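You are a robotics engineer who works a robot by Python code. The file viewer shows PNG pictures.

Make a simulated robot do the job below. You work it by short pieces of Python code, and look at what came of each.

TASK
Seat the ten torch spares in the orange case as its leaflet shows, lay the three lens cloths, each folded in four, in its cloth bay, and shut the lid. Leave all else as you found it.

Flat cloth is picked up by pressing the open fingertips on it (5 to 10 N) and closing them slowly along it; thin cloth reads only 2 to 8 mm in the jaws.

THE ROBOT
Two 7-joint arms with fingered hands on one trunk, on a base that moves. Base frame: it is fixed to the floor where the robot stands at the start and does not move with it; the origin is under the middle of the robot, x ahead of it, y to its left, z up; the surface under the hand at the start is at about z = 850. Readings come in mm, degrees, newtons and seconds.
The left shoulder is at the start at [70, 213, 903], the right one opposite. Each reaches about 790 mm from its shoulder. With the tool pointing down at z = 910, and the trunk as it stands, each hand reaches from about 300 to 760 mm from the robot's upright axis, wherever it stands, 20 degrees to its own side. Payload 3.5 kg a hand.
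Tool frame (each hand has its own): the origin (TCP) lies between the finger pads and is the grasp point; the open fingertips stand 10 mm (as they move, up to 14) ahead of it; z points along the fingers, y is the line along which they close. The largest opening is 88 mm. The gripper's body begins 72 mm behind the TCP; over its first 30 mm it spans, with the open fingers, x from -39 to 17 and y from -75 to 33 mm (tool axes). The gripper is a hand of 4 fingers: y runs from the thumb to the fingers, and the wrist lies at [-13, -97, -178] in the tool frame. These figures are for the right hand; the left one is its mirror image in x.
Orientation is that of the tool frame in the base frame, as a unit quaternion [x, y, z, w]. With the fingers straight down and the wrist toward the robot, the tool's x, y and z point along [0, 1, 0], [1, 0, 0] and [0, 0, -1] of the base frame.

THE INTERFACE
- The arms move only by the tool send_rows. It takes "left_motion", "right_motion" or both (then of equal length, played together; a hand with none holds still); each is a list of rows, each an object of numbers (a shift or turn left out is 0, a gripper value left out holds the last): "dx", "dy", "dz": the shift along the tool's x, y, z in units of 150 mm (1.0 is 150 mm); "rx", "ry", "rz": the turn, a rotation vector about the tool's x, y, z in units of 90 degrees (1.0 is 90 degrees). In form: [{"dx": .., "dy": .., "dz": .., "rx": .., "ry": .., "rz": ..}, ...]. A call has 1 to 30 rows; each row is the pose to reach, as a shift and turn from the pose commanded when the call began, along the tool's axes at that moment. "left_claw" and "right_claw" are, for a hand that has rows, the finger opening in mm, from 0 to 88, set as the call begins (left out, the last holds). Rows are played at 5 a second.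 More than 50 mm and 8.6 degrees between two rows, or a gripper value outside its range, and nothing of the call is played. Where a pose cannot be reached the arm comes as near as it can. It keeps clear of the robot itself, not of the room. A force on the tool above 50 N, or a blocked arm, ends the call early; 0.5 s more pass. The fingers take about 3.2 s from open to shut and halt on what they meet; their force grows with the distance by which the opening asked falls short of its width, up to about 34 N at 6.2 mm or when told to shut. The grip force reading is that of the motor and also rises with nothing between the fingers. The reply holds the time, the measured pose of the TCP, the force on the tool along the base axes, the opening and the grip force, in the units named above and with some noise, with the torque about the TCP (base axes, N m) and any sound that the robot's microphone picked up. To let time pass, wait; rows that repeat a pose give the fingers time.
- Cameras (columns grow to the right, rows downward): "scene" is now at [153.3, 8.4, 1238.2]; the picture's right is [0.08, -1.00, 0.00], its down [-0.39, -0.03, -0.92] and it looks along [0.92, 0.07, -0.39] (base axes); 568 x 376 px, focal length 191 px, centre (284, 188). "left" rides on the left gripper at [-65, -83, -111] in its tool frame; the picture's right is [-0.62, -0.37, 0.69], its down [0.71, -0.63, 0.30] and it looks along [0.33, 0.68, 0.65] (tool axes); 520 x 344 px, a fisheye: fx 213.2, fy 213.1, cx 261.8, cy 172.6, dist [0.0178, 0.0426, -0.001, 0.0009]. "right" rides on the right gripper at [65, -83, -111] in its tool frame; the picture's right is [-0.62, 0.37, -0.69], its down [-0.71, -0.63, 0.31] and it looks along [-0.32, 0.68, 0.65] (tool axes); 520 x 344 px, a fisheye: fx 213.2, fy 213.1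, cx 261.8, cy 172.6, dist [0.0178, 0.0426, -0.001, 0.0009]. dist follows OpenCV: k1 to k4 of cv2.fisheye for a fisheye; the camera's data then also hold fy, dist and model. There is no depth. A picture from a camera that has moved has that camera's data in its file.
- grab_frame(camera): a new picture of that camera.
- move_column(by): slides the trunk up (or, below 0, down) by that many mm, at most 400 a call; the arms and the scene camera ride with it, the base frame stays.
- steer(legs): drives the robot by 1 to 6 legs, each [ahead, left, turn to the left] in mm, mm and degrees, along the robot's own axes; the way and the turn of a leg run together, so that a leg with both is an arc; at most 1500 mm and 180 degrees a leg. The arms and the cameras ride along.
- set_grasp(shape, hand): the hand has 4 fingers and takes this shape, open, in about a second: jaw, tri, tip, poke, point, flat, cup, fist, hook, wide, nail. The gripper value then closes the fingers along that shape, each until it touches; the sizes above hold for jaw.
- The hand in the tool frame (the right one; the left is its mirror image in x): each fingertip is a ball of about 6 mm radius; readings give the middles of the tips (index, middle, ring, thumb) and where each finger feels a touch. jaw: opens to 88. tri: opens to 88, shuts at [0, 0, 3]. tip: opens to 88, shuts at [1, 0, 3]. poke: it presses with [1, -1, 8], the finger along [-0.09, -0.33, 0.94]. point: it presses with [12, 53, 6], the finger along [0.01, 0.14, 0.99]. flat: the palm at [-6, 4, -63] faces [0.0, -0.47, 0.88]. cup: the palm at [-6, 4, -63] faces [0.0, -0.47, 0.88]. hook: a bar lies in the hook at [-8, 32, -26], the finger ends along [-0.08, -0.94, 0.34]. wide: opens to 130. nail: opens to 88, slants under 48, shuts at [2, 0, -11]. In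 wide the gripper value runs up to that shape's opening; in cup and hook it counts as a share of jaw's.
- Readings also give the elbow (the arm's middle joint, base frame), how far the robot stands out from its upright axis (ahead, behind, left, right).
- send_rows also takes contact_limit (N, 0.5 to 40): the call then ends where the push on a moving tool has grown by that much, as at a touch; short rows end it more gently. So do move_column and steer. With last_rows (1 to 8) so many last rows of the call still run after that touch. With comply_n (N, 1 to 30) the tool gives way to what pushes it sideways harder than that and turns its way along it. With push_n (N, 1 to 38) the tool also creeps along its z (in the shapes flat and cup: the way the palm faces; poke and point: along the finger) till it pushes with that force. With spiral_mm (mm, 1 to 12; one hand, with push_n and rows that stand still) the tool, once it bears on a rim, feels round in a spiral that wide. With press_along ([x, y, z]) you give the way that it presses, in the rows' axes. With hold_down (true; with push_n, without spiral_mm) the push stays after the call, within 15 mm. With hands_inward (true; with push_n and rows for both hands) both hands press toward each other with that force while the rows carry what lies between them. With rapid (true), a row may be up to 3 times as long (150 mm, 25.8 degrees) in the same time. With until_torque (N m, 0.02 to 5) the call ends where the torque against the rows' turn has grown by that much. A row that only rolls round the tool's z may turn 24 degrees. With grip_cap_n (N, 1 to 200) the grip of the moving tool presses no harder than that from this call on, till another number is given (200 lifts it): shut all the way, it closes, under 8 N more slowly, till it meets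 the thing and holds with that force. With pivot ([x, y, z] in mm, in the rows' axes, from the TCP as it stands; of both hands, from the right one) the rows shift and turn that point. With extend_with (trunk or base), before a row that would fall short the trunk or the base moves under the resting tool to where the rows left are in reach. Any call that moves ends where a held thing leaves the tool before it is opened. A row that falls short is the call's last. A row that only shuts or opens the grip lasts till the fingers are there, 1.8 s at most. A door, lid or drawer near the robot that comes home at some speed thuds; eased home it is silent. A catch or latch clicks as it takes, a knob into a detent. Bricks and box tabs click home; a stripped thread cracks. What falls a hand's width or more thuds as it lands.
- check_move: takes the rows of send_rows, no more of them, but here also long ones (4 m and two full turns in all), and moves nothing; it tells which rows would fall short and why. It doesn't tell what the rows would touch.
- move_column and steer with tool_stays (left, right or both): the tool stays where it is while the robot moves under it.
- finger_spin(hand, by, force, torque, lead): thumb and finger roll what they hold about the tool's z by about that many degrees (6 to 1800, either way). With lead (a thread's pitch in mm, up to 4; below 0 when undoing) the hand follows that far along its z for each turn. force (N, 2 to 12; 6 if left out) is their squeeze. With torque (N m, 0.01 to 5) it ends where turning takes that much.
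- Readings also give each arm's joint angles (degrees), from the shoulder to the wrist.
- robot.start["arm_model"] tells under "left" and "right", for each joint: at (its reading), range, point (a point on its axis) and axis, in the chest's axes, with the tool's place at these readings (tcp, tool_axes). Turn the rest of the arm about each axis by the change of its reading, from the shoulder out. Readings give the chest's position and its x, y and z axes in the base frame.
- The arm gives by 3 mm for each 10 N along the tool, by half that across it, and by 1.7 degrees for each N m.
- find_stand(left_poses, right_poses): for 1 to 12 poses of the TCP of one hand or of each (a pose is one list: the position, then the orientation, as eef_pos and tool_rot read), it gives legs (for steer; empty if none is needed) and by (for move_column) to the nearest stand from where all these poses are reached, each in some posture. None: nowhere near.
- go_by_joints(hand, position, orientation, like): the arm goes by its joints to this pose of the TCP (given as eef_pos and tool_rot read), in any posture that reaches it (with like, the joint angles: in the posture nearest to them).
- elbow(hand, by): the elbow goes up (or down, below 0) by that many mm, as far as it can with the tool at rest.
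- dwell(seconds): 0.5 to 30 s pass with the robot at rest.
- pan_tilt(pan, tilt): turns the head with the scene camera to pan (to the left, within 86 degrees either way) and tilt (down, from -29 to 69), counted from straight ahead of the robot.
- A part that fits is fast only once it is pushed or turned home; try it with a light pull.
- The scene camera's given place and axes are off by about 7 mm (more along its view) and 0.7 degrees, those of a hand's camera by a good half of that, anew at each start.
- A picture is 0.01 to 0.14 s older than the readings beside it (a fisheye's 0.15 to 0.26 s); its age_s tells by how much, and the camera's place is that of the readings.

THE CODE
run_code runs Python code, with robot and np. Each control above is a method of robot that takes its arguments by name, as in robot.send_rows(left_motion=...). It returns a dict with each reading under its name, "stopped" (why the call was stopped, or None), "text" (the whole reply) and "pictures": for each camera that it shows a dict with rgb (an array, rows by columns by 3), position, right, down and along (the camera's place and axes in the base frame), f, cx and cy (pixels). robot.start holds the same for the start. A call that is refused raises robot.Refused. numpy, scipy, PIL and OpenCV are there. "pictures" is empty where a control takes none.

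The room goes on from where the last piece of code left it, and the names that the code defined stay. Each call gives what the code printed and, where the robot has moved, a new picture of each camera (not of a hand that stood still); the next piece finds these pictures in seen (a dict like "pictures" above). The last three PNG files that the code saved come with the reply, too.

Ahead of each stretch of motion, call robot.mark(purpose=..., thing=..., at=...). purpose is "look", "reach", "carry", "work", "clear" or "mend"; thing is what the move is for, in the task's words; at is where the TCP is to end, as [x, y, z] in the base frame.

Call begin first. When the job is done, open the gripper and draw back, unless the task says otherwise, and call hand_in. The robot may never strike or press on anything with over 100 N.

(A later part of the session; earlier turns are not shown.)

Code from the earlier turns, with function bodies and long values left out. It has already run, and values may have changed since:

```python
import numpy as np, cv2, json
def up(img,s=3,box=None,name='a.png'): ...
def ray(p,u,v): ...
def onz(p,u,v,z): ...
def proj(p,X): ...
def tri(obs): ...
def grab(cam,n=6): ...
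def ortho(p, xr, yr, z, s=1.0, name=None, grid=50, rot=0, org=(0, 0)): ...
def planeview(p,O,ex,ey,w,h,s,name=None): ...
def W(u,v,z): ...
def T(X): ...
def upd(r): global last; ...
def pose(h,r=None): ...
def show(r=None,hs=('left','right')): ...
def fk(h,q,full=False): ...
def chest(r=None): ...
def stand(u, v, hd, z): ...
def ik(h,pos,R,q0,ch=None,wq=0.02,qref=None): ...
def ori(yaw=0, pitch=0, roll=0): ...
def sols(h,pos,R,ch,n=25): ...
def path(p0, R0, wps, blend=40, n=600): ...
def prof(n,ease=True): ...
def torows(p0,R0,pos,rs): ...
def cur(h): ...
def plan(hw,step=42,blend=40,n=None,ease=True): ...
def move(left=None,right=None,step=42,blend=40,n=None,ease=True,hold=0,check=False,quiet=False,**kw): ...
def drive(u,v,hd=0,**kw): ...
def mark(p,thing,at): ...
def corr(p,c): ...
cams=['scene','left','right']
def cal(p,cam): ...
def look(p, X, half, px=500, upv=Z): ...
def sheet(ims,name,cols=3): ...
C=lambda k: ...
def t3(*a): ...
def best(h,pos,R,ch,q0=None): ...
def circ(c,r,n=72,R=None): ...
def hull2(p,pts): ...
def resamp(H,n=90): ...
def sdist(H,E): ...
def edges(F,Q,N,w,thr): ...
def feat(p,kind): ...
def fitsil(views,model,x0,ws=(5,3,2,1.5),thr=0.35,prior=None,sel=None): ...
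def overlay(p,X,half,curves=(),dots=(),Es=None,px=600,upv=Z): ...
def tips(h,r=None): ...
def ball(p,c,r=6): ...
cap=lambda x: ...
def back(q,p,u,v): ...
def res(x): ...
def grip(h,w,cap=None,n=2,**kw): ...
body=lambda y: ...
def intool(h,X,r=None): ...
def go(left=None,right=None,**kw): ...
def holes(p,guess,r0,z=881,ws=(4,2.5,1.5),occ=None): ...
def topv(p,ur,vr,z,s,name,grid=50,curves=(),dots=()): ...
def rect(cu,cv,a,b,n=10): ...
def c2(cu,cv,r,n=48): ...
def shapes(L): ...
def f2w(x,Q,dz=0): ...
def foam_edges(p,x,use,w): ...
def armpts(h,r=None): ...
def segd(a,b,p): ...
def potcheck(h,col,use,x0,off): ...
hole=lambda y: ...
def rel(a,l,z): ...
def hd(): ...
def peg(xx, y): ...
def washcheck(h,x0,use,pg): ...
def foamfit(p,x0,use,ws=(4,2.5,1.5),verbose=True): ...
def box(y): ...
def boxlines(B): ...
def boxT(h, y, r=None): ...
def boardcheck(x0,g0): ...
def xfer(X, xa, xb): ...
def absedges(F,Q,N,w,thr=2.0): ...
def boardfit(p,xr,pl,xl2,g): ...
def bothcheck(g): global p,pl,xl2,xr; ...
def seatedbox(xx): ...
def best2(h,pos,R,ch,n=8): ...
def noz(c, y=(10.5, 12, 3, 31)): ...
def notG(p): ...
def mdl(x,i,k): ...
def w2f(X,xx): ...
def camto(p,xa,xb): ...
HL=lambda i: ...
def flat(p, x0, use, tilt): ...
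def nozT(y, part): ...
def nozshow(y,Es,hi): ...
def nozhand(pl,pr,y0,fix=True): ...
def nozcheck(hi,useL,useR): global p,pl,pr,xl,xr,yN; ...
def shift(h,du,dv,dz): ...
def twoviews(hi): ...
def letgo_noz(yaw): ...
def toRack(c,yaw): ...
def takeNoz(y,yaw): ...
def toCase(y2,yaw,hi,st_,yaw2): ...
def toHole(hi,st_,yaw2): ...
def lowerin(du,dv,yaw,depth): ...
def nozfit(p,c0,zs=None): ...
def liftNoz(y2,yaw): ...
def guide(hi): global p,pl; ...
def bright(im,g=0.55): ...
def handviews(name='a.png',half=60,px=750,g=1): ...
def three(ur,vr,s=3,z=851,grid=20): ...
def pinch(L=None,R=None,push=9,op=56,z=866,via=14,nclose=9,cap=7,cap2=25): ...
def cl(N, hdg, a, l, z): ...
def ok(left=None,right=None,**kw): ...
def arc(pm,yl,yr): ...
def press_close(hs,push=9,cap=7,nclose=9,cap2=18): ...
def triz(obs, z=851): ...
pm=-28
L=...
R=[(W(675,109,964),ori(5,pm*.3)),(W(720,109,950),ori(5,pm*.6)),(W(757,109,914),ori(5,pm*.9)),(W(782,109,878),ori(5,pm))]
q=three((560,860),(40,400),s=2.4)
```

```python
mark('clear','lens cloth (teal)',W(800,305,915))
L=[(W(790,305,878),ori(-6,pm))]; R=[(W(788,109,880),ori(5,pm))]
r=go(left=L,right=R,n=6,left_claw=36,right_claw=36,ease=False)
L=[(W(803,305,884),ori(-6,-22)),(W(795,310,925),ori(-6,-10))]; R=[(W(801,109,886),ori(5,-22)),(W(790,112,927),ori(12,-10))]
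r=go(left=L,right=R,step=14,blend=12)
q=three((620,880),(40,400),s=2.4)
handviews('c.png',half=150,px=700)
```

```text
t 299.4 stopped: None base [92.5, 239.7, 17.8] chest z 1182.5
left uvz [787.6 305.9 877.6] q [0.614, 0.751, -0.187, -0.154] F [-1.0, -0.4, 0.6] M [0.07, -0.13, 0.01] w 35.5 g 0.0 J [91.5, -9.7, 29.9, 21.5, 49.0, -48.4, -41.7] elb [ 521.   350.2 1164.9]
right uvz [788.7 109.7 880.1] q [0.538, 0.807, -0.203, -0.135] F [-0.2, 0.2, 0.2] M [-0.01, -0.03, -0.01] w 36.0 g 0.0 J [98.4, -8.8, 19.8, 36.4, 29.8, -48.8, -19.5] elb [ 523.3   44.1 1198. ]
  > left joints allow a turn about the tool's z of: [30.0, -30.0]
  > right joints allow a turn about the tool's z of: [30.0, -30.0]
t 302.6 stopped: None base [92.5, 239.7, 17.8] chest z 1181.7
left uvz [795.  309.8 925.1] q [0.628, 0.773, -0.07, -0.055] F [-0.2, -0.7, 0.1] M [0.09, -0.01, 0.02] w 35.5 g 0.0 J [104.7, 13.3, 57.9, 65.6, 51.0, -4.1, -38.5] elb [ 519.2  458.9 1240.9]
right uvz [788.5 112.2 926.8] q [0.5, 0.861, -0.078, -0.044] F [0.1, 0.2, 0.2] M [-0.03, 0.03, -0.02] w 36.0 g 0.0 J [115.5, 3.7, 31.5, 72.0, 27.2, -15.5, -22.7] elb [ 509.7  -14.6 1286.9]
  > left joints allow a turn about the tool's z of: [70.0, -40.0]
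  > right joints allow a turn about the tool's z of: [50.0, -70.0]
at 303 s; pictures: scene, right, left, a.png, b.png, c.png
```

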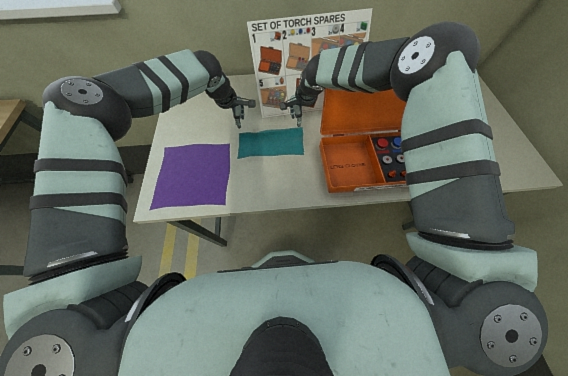

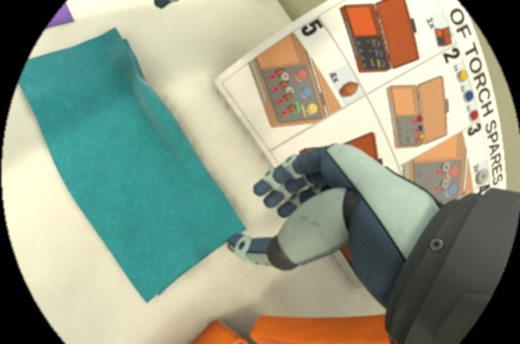

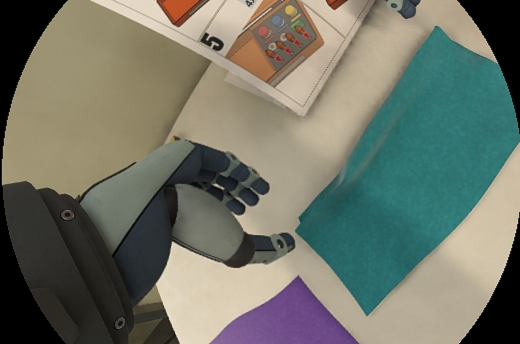

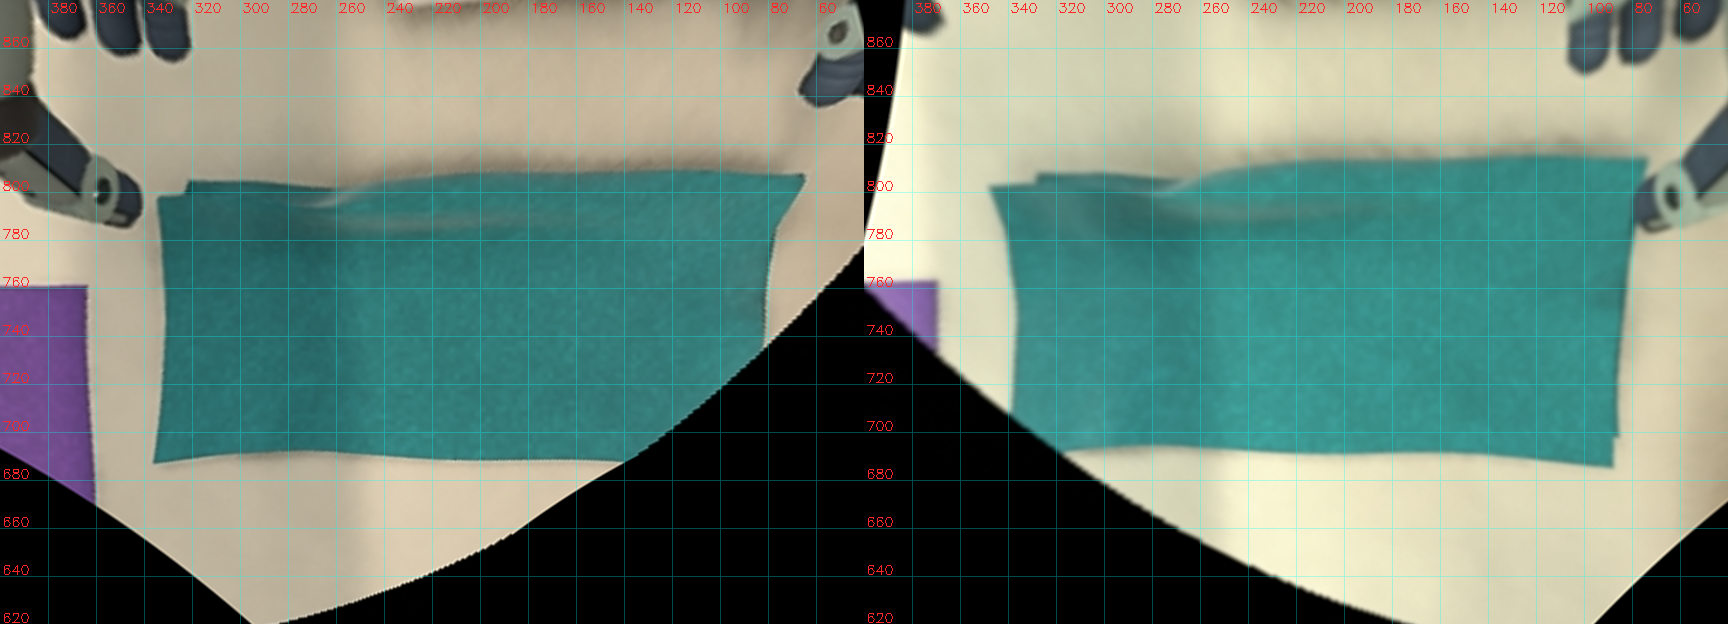

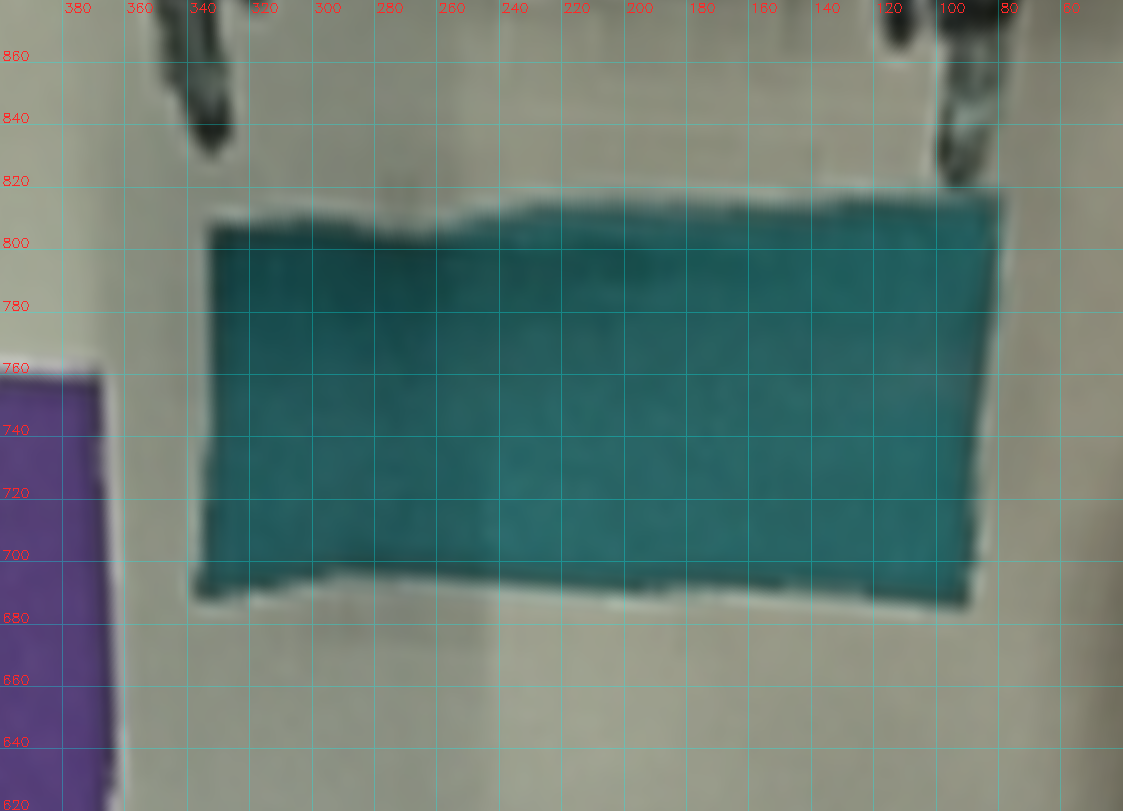

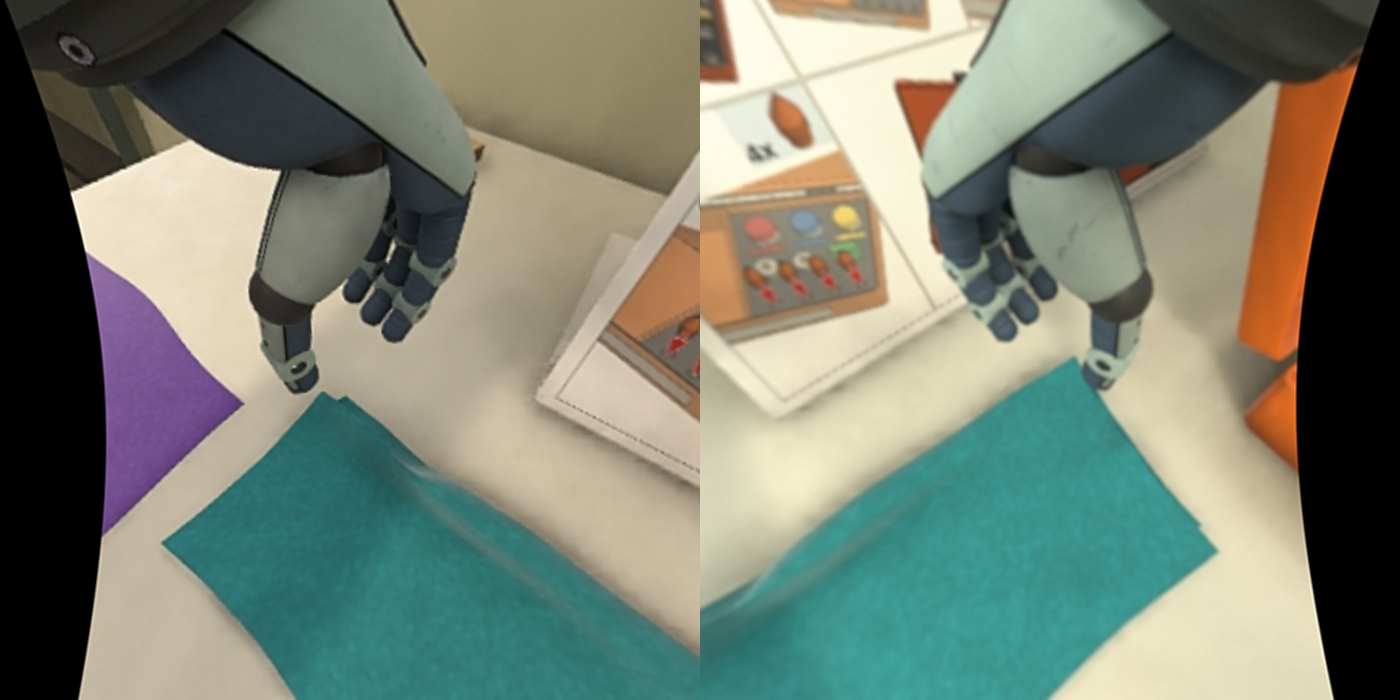

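```python
for (ul,ur_,yl,yr,rl,rr) in [(788,716,-90,90,0,0),(790,714,-90,90,0,0),(788,716,-90,90,-8,-8),(788,716,-80,80,0,0),(788,716,-100,100,0,0)]:
    L=[(W(ul,250,915),ori(-70)),(W(ul,211,895),ori(yl,0)),(W(ul,211,868),ori(yl,0))]
    R=[(W(ur_+10,160,915),ori(70)),(W(ur_,211,895),ori(yr,0)),(W(ur_,211,870),ori(yr,0))]
    print(ul,ur_,yl,yr,ok(L,R,step=25,blend=20))
```

```text
788 716 -90 90 ['every row is in reach']
790 714 -90 90 ['every row is in reach']
788 716 -90 90 ['every row is in reach']
788 716 -80 80 ['every row is in reach']
788 716 -100 100 ['left hand would fall short: row 23, 24, 25 (row 23: the arm is stretched; short by 9.0 mm and 5.0 degrees; no clear posture reaches the last pose from here; it does with the base 100.0 mm ahead and 0.0 to the left; it does with the tool turned by [24.0, -18.0, 0.0] degrees about the base axes; with extend_with the robot looks for a place from which the rows are in reach)']
at 303 s; pictures: scene
```

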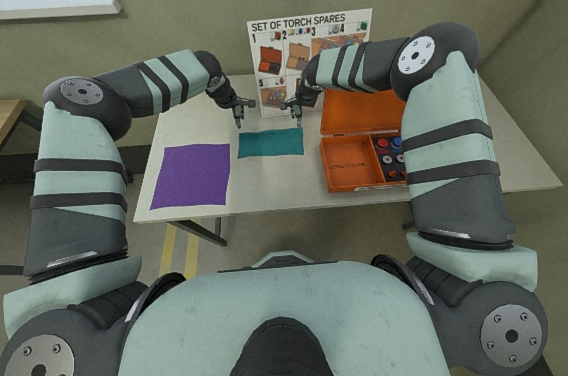

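```python
from scipy.spatial import cKDTree
def handcloud(h):
    S=[]
    def seg(a,b,r,n=6):
        for t in np.linspace(0,1,n): S.append((*(np.array(a)*(1-t)+np.array(b)*t),r))
    for x in (8,-9,-27):
        seg((x,34,2),(x,50,-30),9); seg((x,50,-30),(x,35,-75),11)
    seg((0,-34,2),(0,-42,-40),10); seg((0,-42,-40),(-2,-35,-85),17)
    for x in (0,-20):
        seg((x,15,-85),(x,-45,-130),20); seg((x,-20,-85),(x,-60,-100),18)
    seg((-13,-65,-135),(-13,-97,-178),38)
    seg((20,-75,-135),(65,-83,-111),12); S.append((65,-83,-111,24)); S.append((70,-92,-120,24))
    S=np.array(S)
    if h=='left': S[:,0]*=-1
    return S
HC={h:handcloud(h) for h in('left','right')}
def hh(pl,rl,pr,rr):
    A=rl.apply(HC['left'][:,:3])+pl; B=rr.apply(HC['right'][:,:3])+pr
    D=np.linalg.norm(A[:,None]-B[None],axis=2)-HC['left'][:,3][:,None]-HC['right'][:,3][None]
    i,j=np.unravel_index(D.argmin(),D.shape); return round(float(D.min()),1),HC['left'][i,:3].round().tolist(),HC['right'][j,:3].round().tolist()
def hhpath(L,R,step=25,blend=20):
    pl,N=plan({'left':L,'right':R},step,blend,None,True)
    return [hh(pl['left'][0][i],pl['left'][1][i],pl['right'][0][i],pl['right'][1][i])[0] for i in range(N)]
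L=[(W(790,265,915),ori(-60)),(W(789,212,897),ori(-90)),(W(789,212,872),ori(-90))]
R=[(W(725,150,915),ori(60)),(W(715,211,897),ori(90)),(W(715,211,874),ori(90))]
print(hhpath(L,R)); print(hh(*L[-1],*R[-1])); print(ok(L,R,step=25,blend=20))
```

```text
[38.1, 46.1, 54.8, 63.4, 72.4, 79.9, 71.3, 63.6, 57.3, 52.7, 47.3, 40.8, 33.4, 23.5, 15.3, 14.3, 14.1, 10.7, 12.2, 12.8, 13.9, 14.2, 14.3]
(14.3, [-0.0, 3.0, -94.0], [-20.0, 3.0, -94.0])
['every row is in reach']
at 303 s; pictures: scene
```

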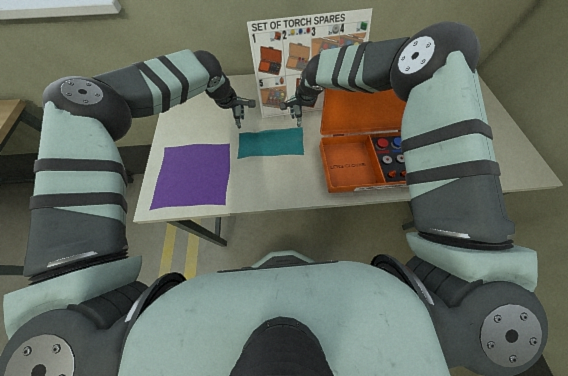

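```python
L=[(W(791,265,915),ori(-60)),(W(789,212,897),ori(-90)),(W(789,212,874),ori(-90))]
R=[(W(722,150,915),ori(60)),(W(715,211,897),ori(90)),(W(715,211,874),ori(90))]
mark('reach','lens cloth (teal): midline of the strip',R[-1][0])
r=go(left=L,right=R,step=28,blend=20,left_claw=56,right_claw=56)
q=three((620,880),(40,400),s=2.4)
handviews('c.png',half=130,px=700)
```

```text
t 307.2 stopped: None base [92.5, 239.7, 17.8] chest z 1182.9
left uvz [791.3 211.5 873.8] q [0.988, 0.153, 0.002, 0.0] F [0.2, -0.4, 0.1] M [0.05, 0.02, -0.01] w 55.9 g 0.0 J [82.9, -7.1, 39.8, 13.0, 8.2, -66.7, -97.1] elb [ 518.1  360.8 1125. ]
right uvz [714.8 210.6 874.2] q [-0.155, 0.988, 0.002, 0.003] F [0.1, 0.4, 0.3] M [-0.06, 0.0, 0.01] w 58.1 g 0.1 J [104.8, 2.3, 26.1, 67.1, -13.8, -35.0, -77.8] elb [ 524.8  -10.  1233. ]
  > left joints allow a turn about the tool's z of: [0.0, -80.0]
  > right joints allow a turn about the tool's z of: [120.0, -40.0]
at 307 s; pictures: scene, right, left, a.png, b.png, c.png
```

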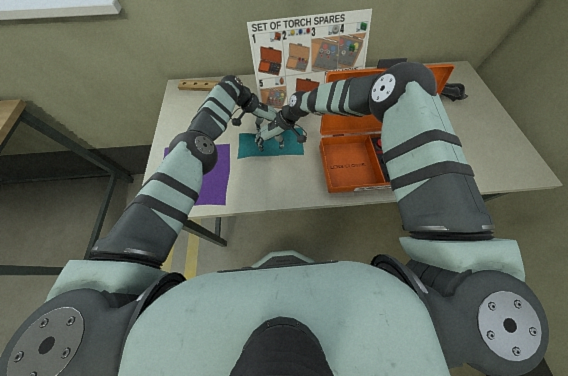

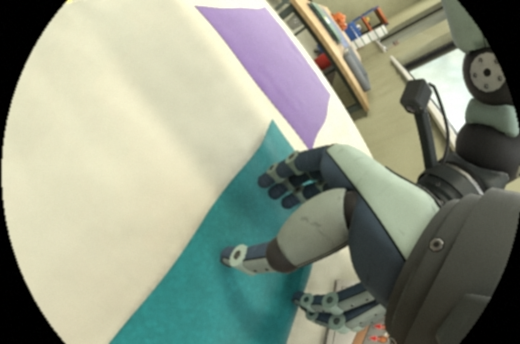

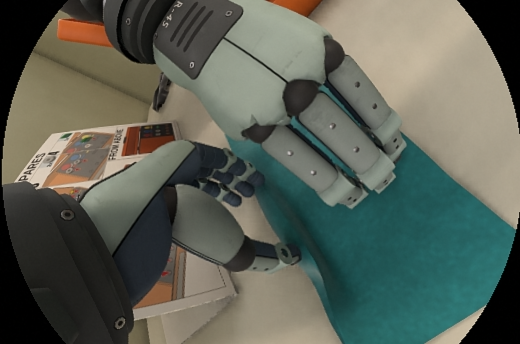

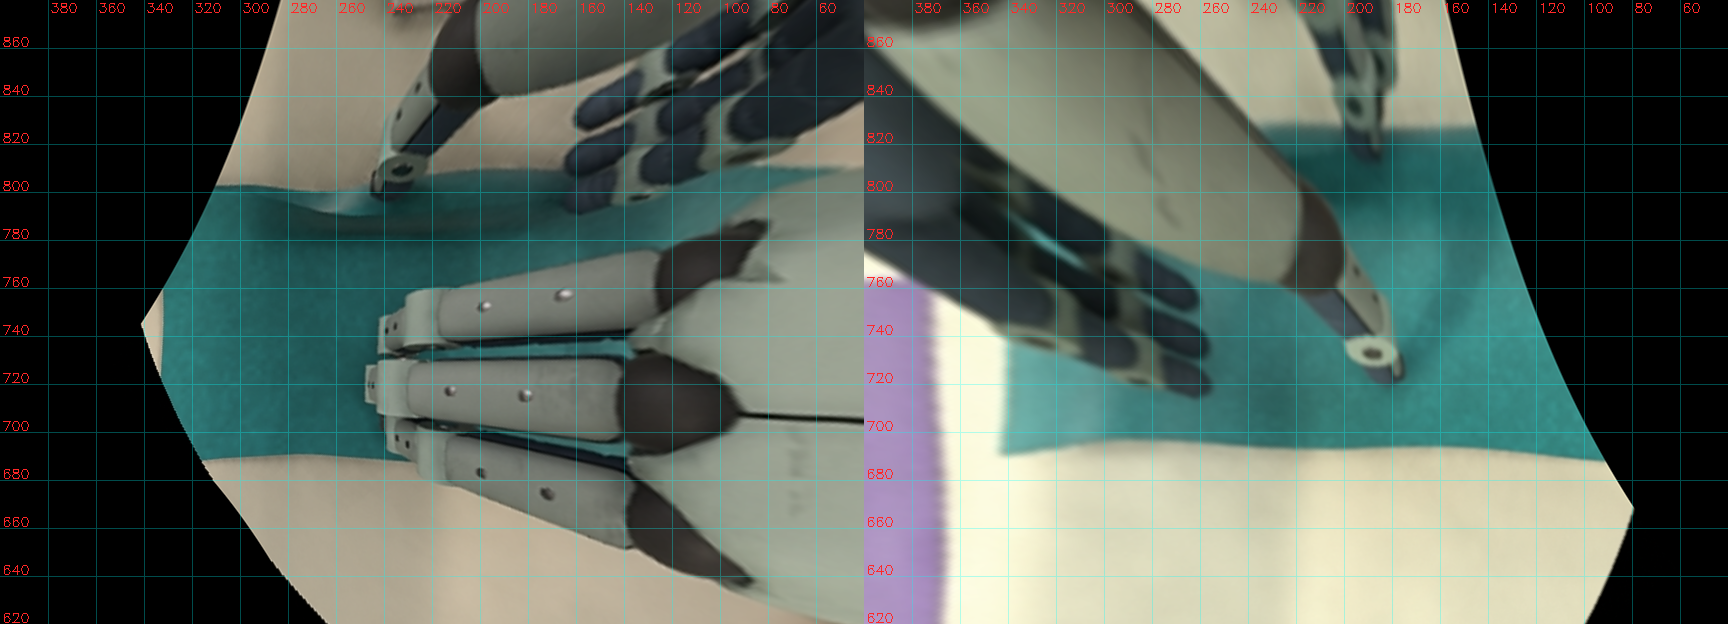

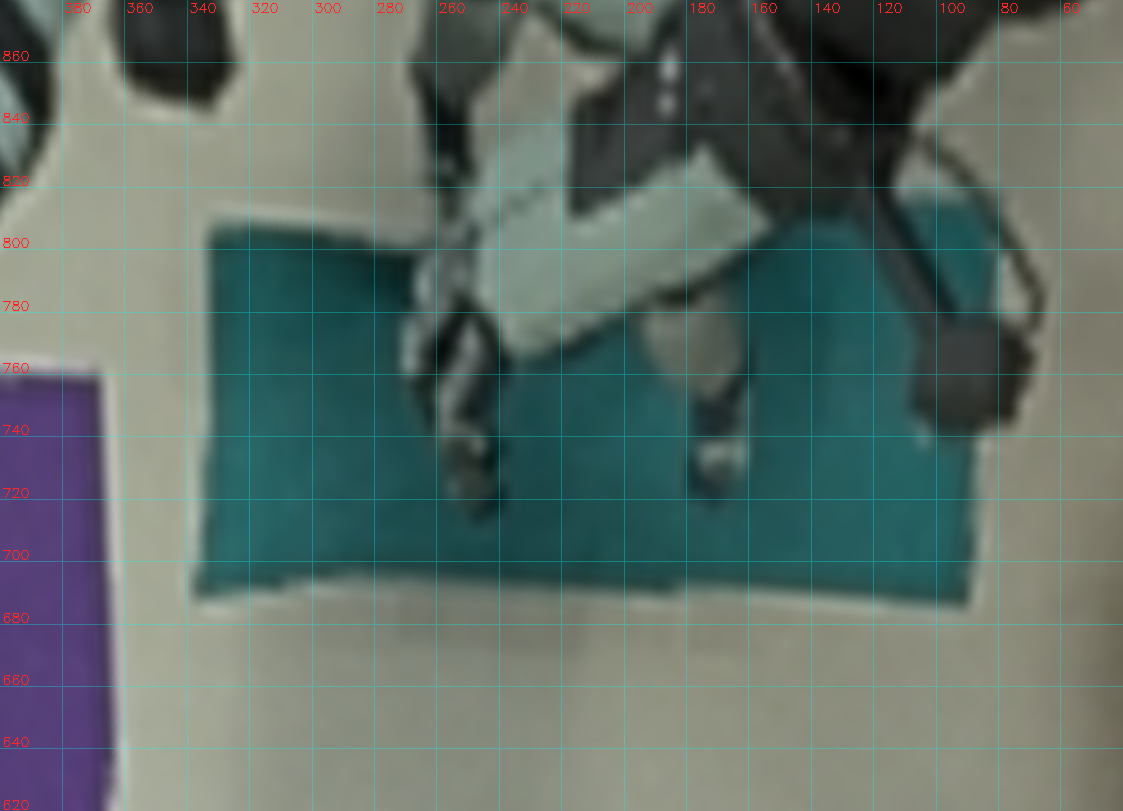

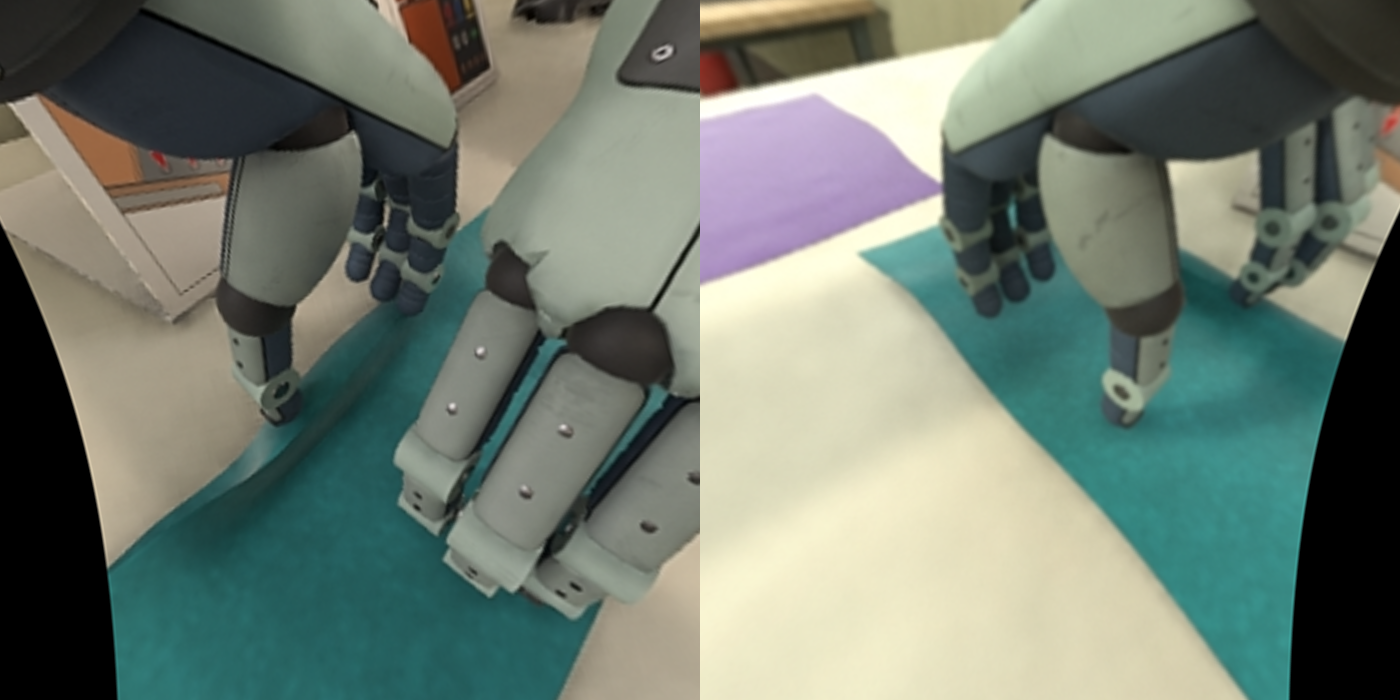

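```python
L=[(W(784,212,865),ori(-90))]; R=[(W(716,211,867),ori(92))]
print(ok([(W(784,212,856),ori(-90))],[(W(716,211,858),ori(92))]))
print(hh(*L[-1],*R[-1]))
mark('work','lens cloth (teal): pinch midline of the strip',R[-1][0])
r=go(left=L,right=R,step=6)
press_close(['left','right'])
handviews('c.png',half=130,px=700)
```

```text
['every row is in reach']
(8.5, [-0.0, 3.0, -94.0], [-20.0, 3.0, -94.0])
t 308.7 stopped: None base [92.5, 239.7, 17.8] chest z 1183.2
left uvz [781.4 212.5 865. ] q [0.988, 0.154, 0.002, 0.0] F [0.3, 0.0, -0.2] M [-0.02, 0.04, -0.03] w 56.2 g 0.1 J [88.2, -1.4, 40.7, 30.1, 7.0, -57.1, -96.3] elb [ 526.1  388.4 1152.1]
right uvz [717.  210.7 866.7] q [-0.17, 0.985, 0.002, -0.001] F [-0.1, 0.4, 0.1] M [-0.05, -0.02, 0.0] w 58.1 g 0.0 J [102.6, 1.8, 26.0, 63.7, -14.5, -37.7, -78.7] elb [ 526.6   -7.6 1222. ]
  > left joints allow a turn about the tool's z of: [0.0, -90.0]
  > right joints allow a turn about the tool's z of: [120.0, -30.0]
t 310.2 stopped: None base [92.5, 239.7, 17.8] chest z 1183.2
left uvz [782.1 212.4 859.7] q [0.988, 0.153, 0.002, 0.002] F [-0.6, -0.6, 8.9] M [-0.03, -0.05, 0.01] w 55.7 g 0.1 J [85.3, -3.2, 40.0, 24.1, 5.8, -59.9, -95.9] elb [ 522.4  380.1 1137. ]
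right uvz [717.5 211.2 863.2] q [-0.17, 0.985, 0.002, 0.001] F [-0.1, 0.5, 8.9] M [-0.09, -0.03, -0.02] w 35.3 g 2.0 J [101.4, 1.4, 26.0, 62.0, -14.7, -38.0, -78.8] elb [ 527.3   -5.5 1216. ]
  > left joints allow a turn about the tool's z of: [0.0, -90.0]
  > right joints allow a turn about the tool's z of: [120.0, -30.0]
[[[-4.8, 34.2, 4.0], [9.4, 34.0, 2.2], [22.4, 34.0, 0.9], [-0.6, -34.2, 3.4]], [[5.4, 22.7, 2.6], [-8.6, 24.0, 2.8], [-22.8, 20.1, 0.4], [0.5, -20.8, 2.7]]]
t 315.6 stopped: None base [92.5, 239.7, 17.8] chest z 1183.2
left uvz [782.2 212.5 861.4] q [0.988, 0.153, 0.002, 0.001] F [-1.0, -0.7, 9.6] M [0.04, 0.01, -0.01] w 0.0 g 7.1 J [85.6, -3.2, 39.9, 24.3, 5.9, -59.9, -95.8] elb [ 523.3  379.9 1138.9]
right uvz [717.6 212.4 862.6] q [-0.17, 0.985, 0.005, 0.003] F [1.0, 2.1, 9.1] M [-0.04, 0.01, 0.02] w 9.1 g 7.0 J [101.3, 1.4, 26.0, 62.1, -14.9, -37.8, -78.9] elb [ 527.3   -5.5 1216. ]
  > left joints allow a turn about the tool's z of: [0.0, -90.0]
  > right joints allow a turn about the tool's z of: [120.0, -30.0]
t 316.5 stopped: None base [92.5, 239.7, 17.8] chest z 1183.2
left uvz [782.  212.4 861.6] q [0.988, 0.153, 0.002, 0.001] F [-0.6, -0.9, 9.8] M [0.04, -0.02, -0.01] w 0.0 g 18.2 J [85.8, -3.1, 40.0, 24.7, 6.0, -59.8, -95.8] elb [ 523.5  379.9 1140. ]
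right uvz [718.  212.7 863. ] q [-0.171, 0.985, 0.006, 0.002] F [1.7, 2.7, 9.5] M [0.01, 0.0, 0.03] w 6.5 g 18.5 J [101.3, 1.4, 26.0, 62.1, -15.0, -37.7, -78.9] elb [ 527.3   -5.5 1216. ]
  > left joints allow a turn about the tool's z of: [0.0, -90.0]
  > right joints allow a turn about the tool's z of: [120.0, -30.0]
[[[-5.0, -1.1, 1.4], [9.9, -2.0, 2.8], [22.9, -2.1, 1.8], [-1.5, -14.3, 2.7]], [[6.9, 7.4, 2.0], [-8.8, 7.4, 2.5], [-23.6, 5.5, 1.0], [0.9, -6.7, 1.2]]]
at 316 s; pictures: scene, right, left, c.png
```

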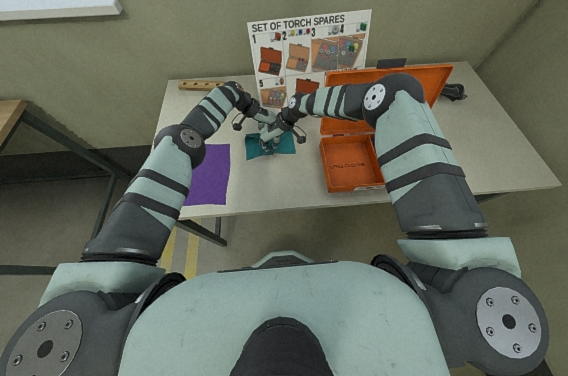

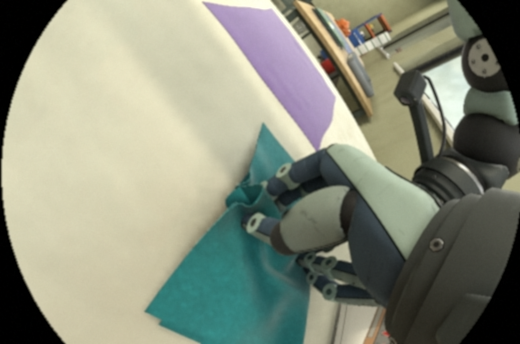

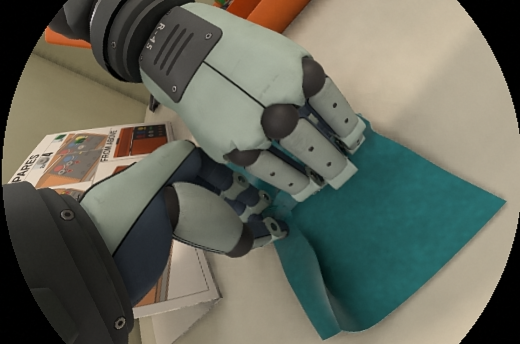

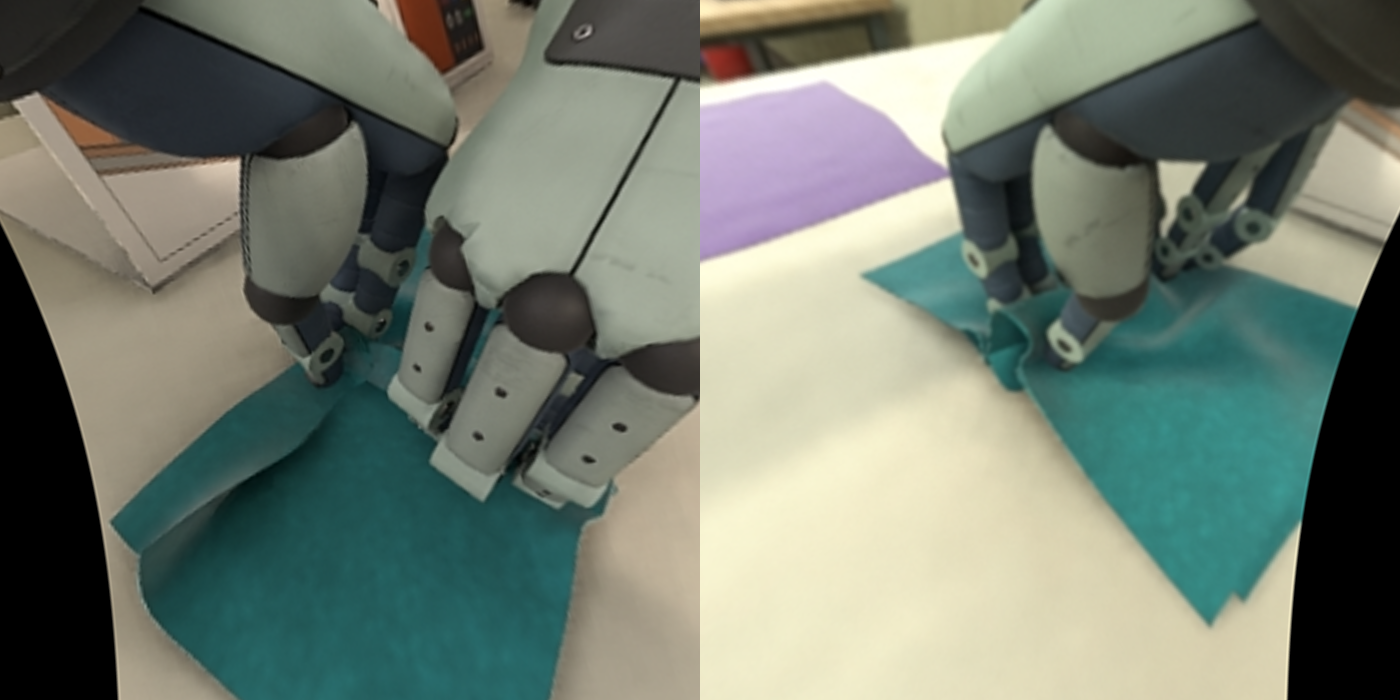

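```python
L=[(W(784,212,905),ori(-90))]; R=[(W(714,212,907),ori(92))]
mark('work','lens cloth (teal): second fold',R[-1][0])
r=go(left=L,right=R,step=8)
handviews('c.png',half=130,px=700)
```

```text
t 318.4 stopped: None base [92.5, 239.7, 17.8] chest z 1183.2
left uvz [783.5 212.2 900.4] q [0.988, 0.154, -0.001, 0.0] F [-0.6, -0.9, -0.1] M [-0.01, -0.01, 0.02] w 0.0 g 18.0 J [93.5, 0.0, 41.1, 34.8, 7.6, -57.7, -94.2] elb [ 527.7  396.5 1179.8]
right uvz [713.8 210.6 900.7] q [-0.172, 0.985, -0.006, -0.001] F [0.8, 1.3, -0.1] M [-0.06, 0.04, 0.04] w 6.0 g 17.8 J [108.4, 2.0, 26.0, 67.9, -14.1, -38.7, -76.6] elb [ 520.8   -8.8 1252. ]
  > left joints allow a turn about the tool's z of: [0.0, -80.0]
  > right joints allow a turn about the tool's z of: [120.0, -40.0]
at 320 s; pictures: scene, right, left, c.png
```

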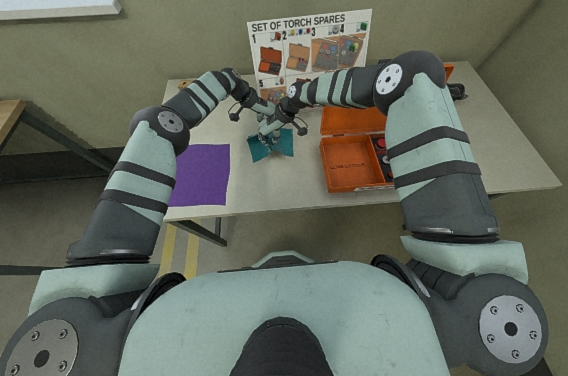

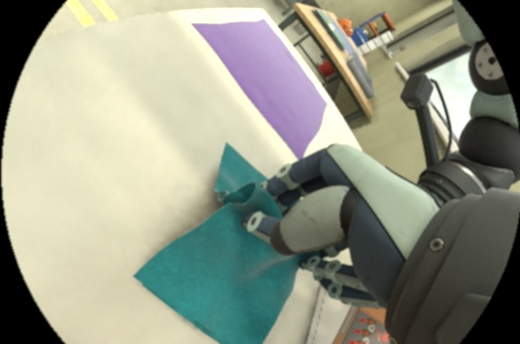

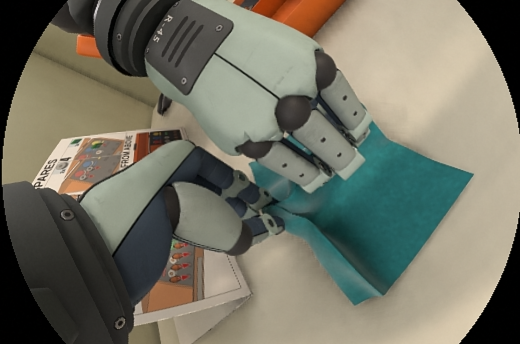

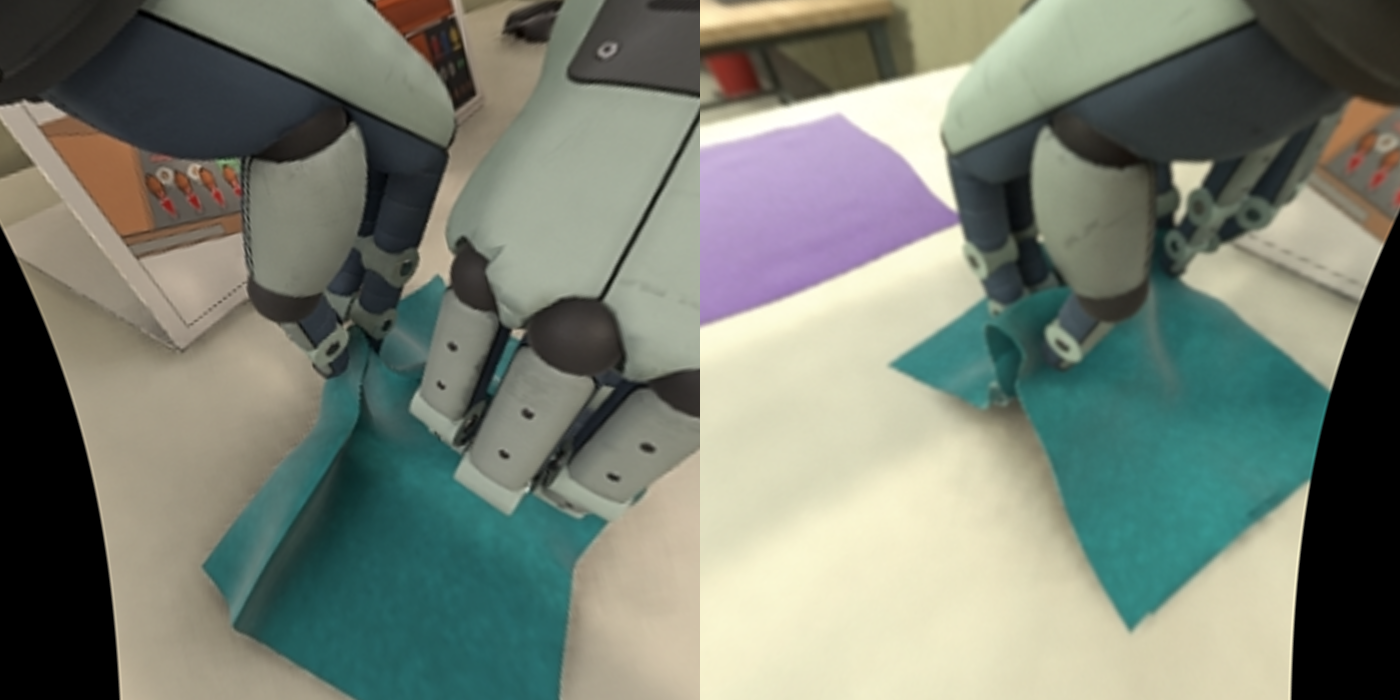

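```python
L=[(W(770,214,985),ori(-90)),(W(634,220,1020),ori(-90))]; R=[(W(700,214,987),ori(92)),(W(563,220,1022),ori(91))]
print(hhpath(L,R,20,40))
mark('carry','lens cloth (teal)',W(588,47,1022))
r=go(left=L,right=R,step=22,blend=45)
r=drive(186,25,0)
show(r,('left','right'))
q=three((480,780),(-200,160),s=2.4,z=898)
handviews('c.png',half=150,px=700)
```

```text
[10.1, 10.2, 10.2, 10.2, 10.2, 10.2, 10.4, 10.6, 10.8, 11.0, 11.2, 11.4, 11.5]
t 322.5 stopped: None base [92.5, 239.7, 17.8] chest z 1181.5
left uvz [ 632.8  219.9 1020.4] q [0.988, 0.155, -0.001, 0.0] F [-0.3, -0.6, 0.2] M [0.0, 0.03, -0.01] w 0.0 g 17.8 J [126.1, 23.6, 49.0, 99.9, 17.3, -32.8, -85.7] elb [ 468.1  513.  1331. ]
right uvz [ 562.9  220.8 1022. ] q [-0.163, 0.987, -0.003, 0.0] F [1.0, 0.7, -0.2] M [-0.01, 0.07, 0.03] w 6.0 g 17.6 J [141.7, 9.8, 31.8, 114.3, -9.4, -22.9, -68.1] elb [ 433.6  -46.1 1397.1]
  > left joints allow a turn about the tool's z of: [110.0, -80.0]
  > right joints allow a turn about the tool's z of: [90.0, -70.0]
stand [188.9  27.7] 0.0 stopped None
t 324.7 stopped: None base [171.5, 83.8, 17.7] chest z 1181.6
left uvz [ 657.4   42.  1020. ] q [0.988, 0.154, -0.002, -0.001] F [-0.4, -0.7, 0.2] M [0.01, 0.0, 0.01] w 0.0 g 17.8 J [126.1, 23.7, 48.9, 100.0, 17.2, -32.8, -85.8] elb [ 493.8  336.9 1330.9]
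right uvz [ 588.    42.7 1022.5] q [-0.158, 0.987, 0.001, -0.001] F [0.4, 0.7, -0.2] M [-0.01, 0.0, 0.0] w 6.0 g 18.3 J [141.8, 10.0, 31.8, 114.5, -9.4, -22.4, -67.8] elb [ 457.9 -223.9 1397. ]
at 325 s; pictures: scene, right, left, a.png, b.png, c.png
```

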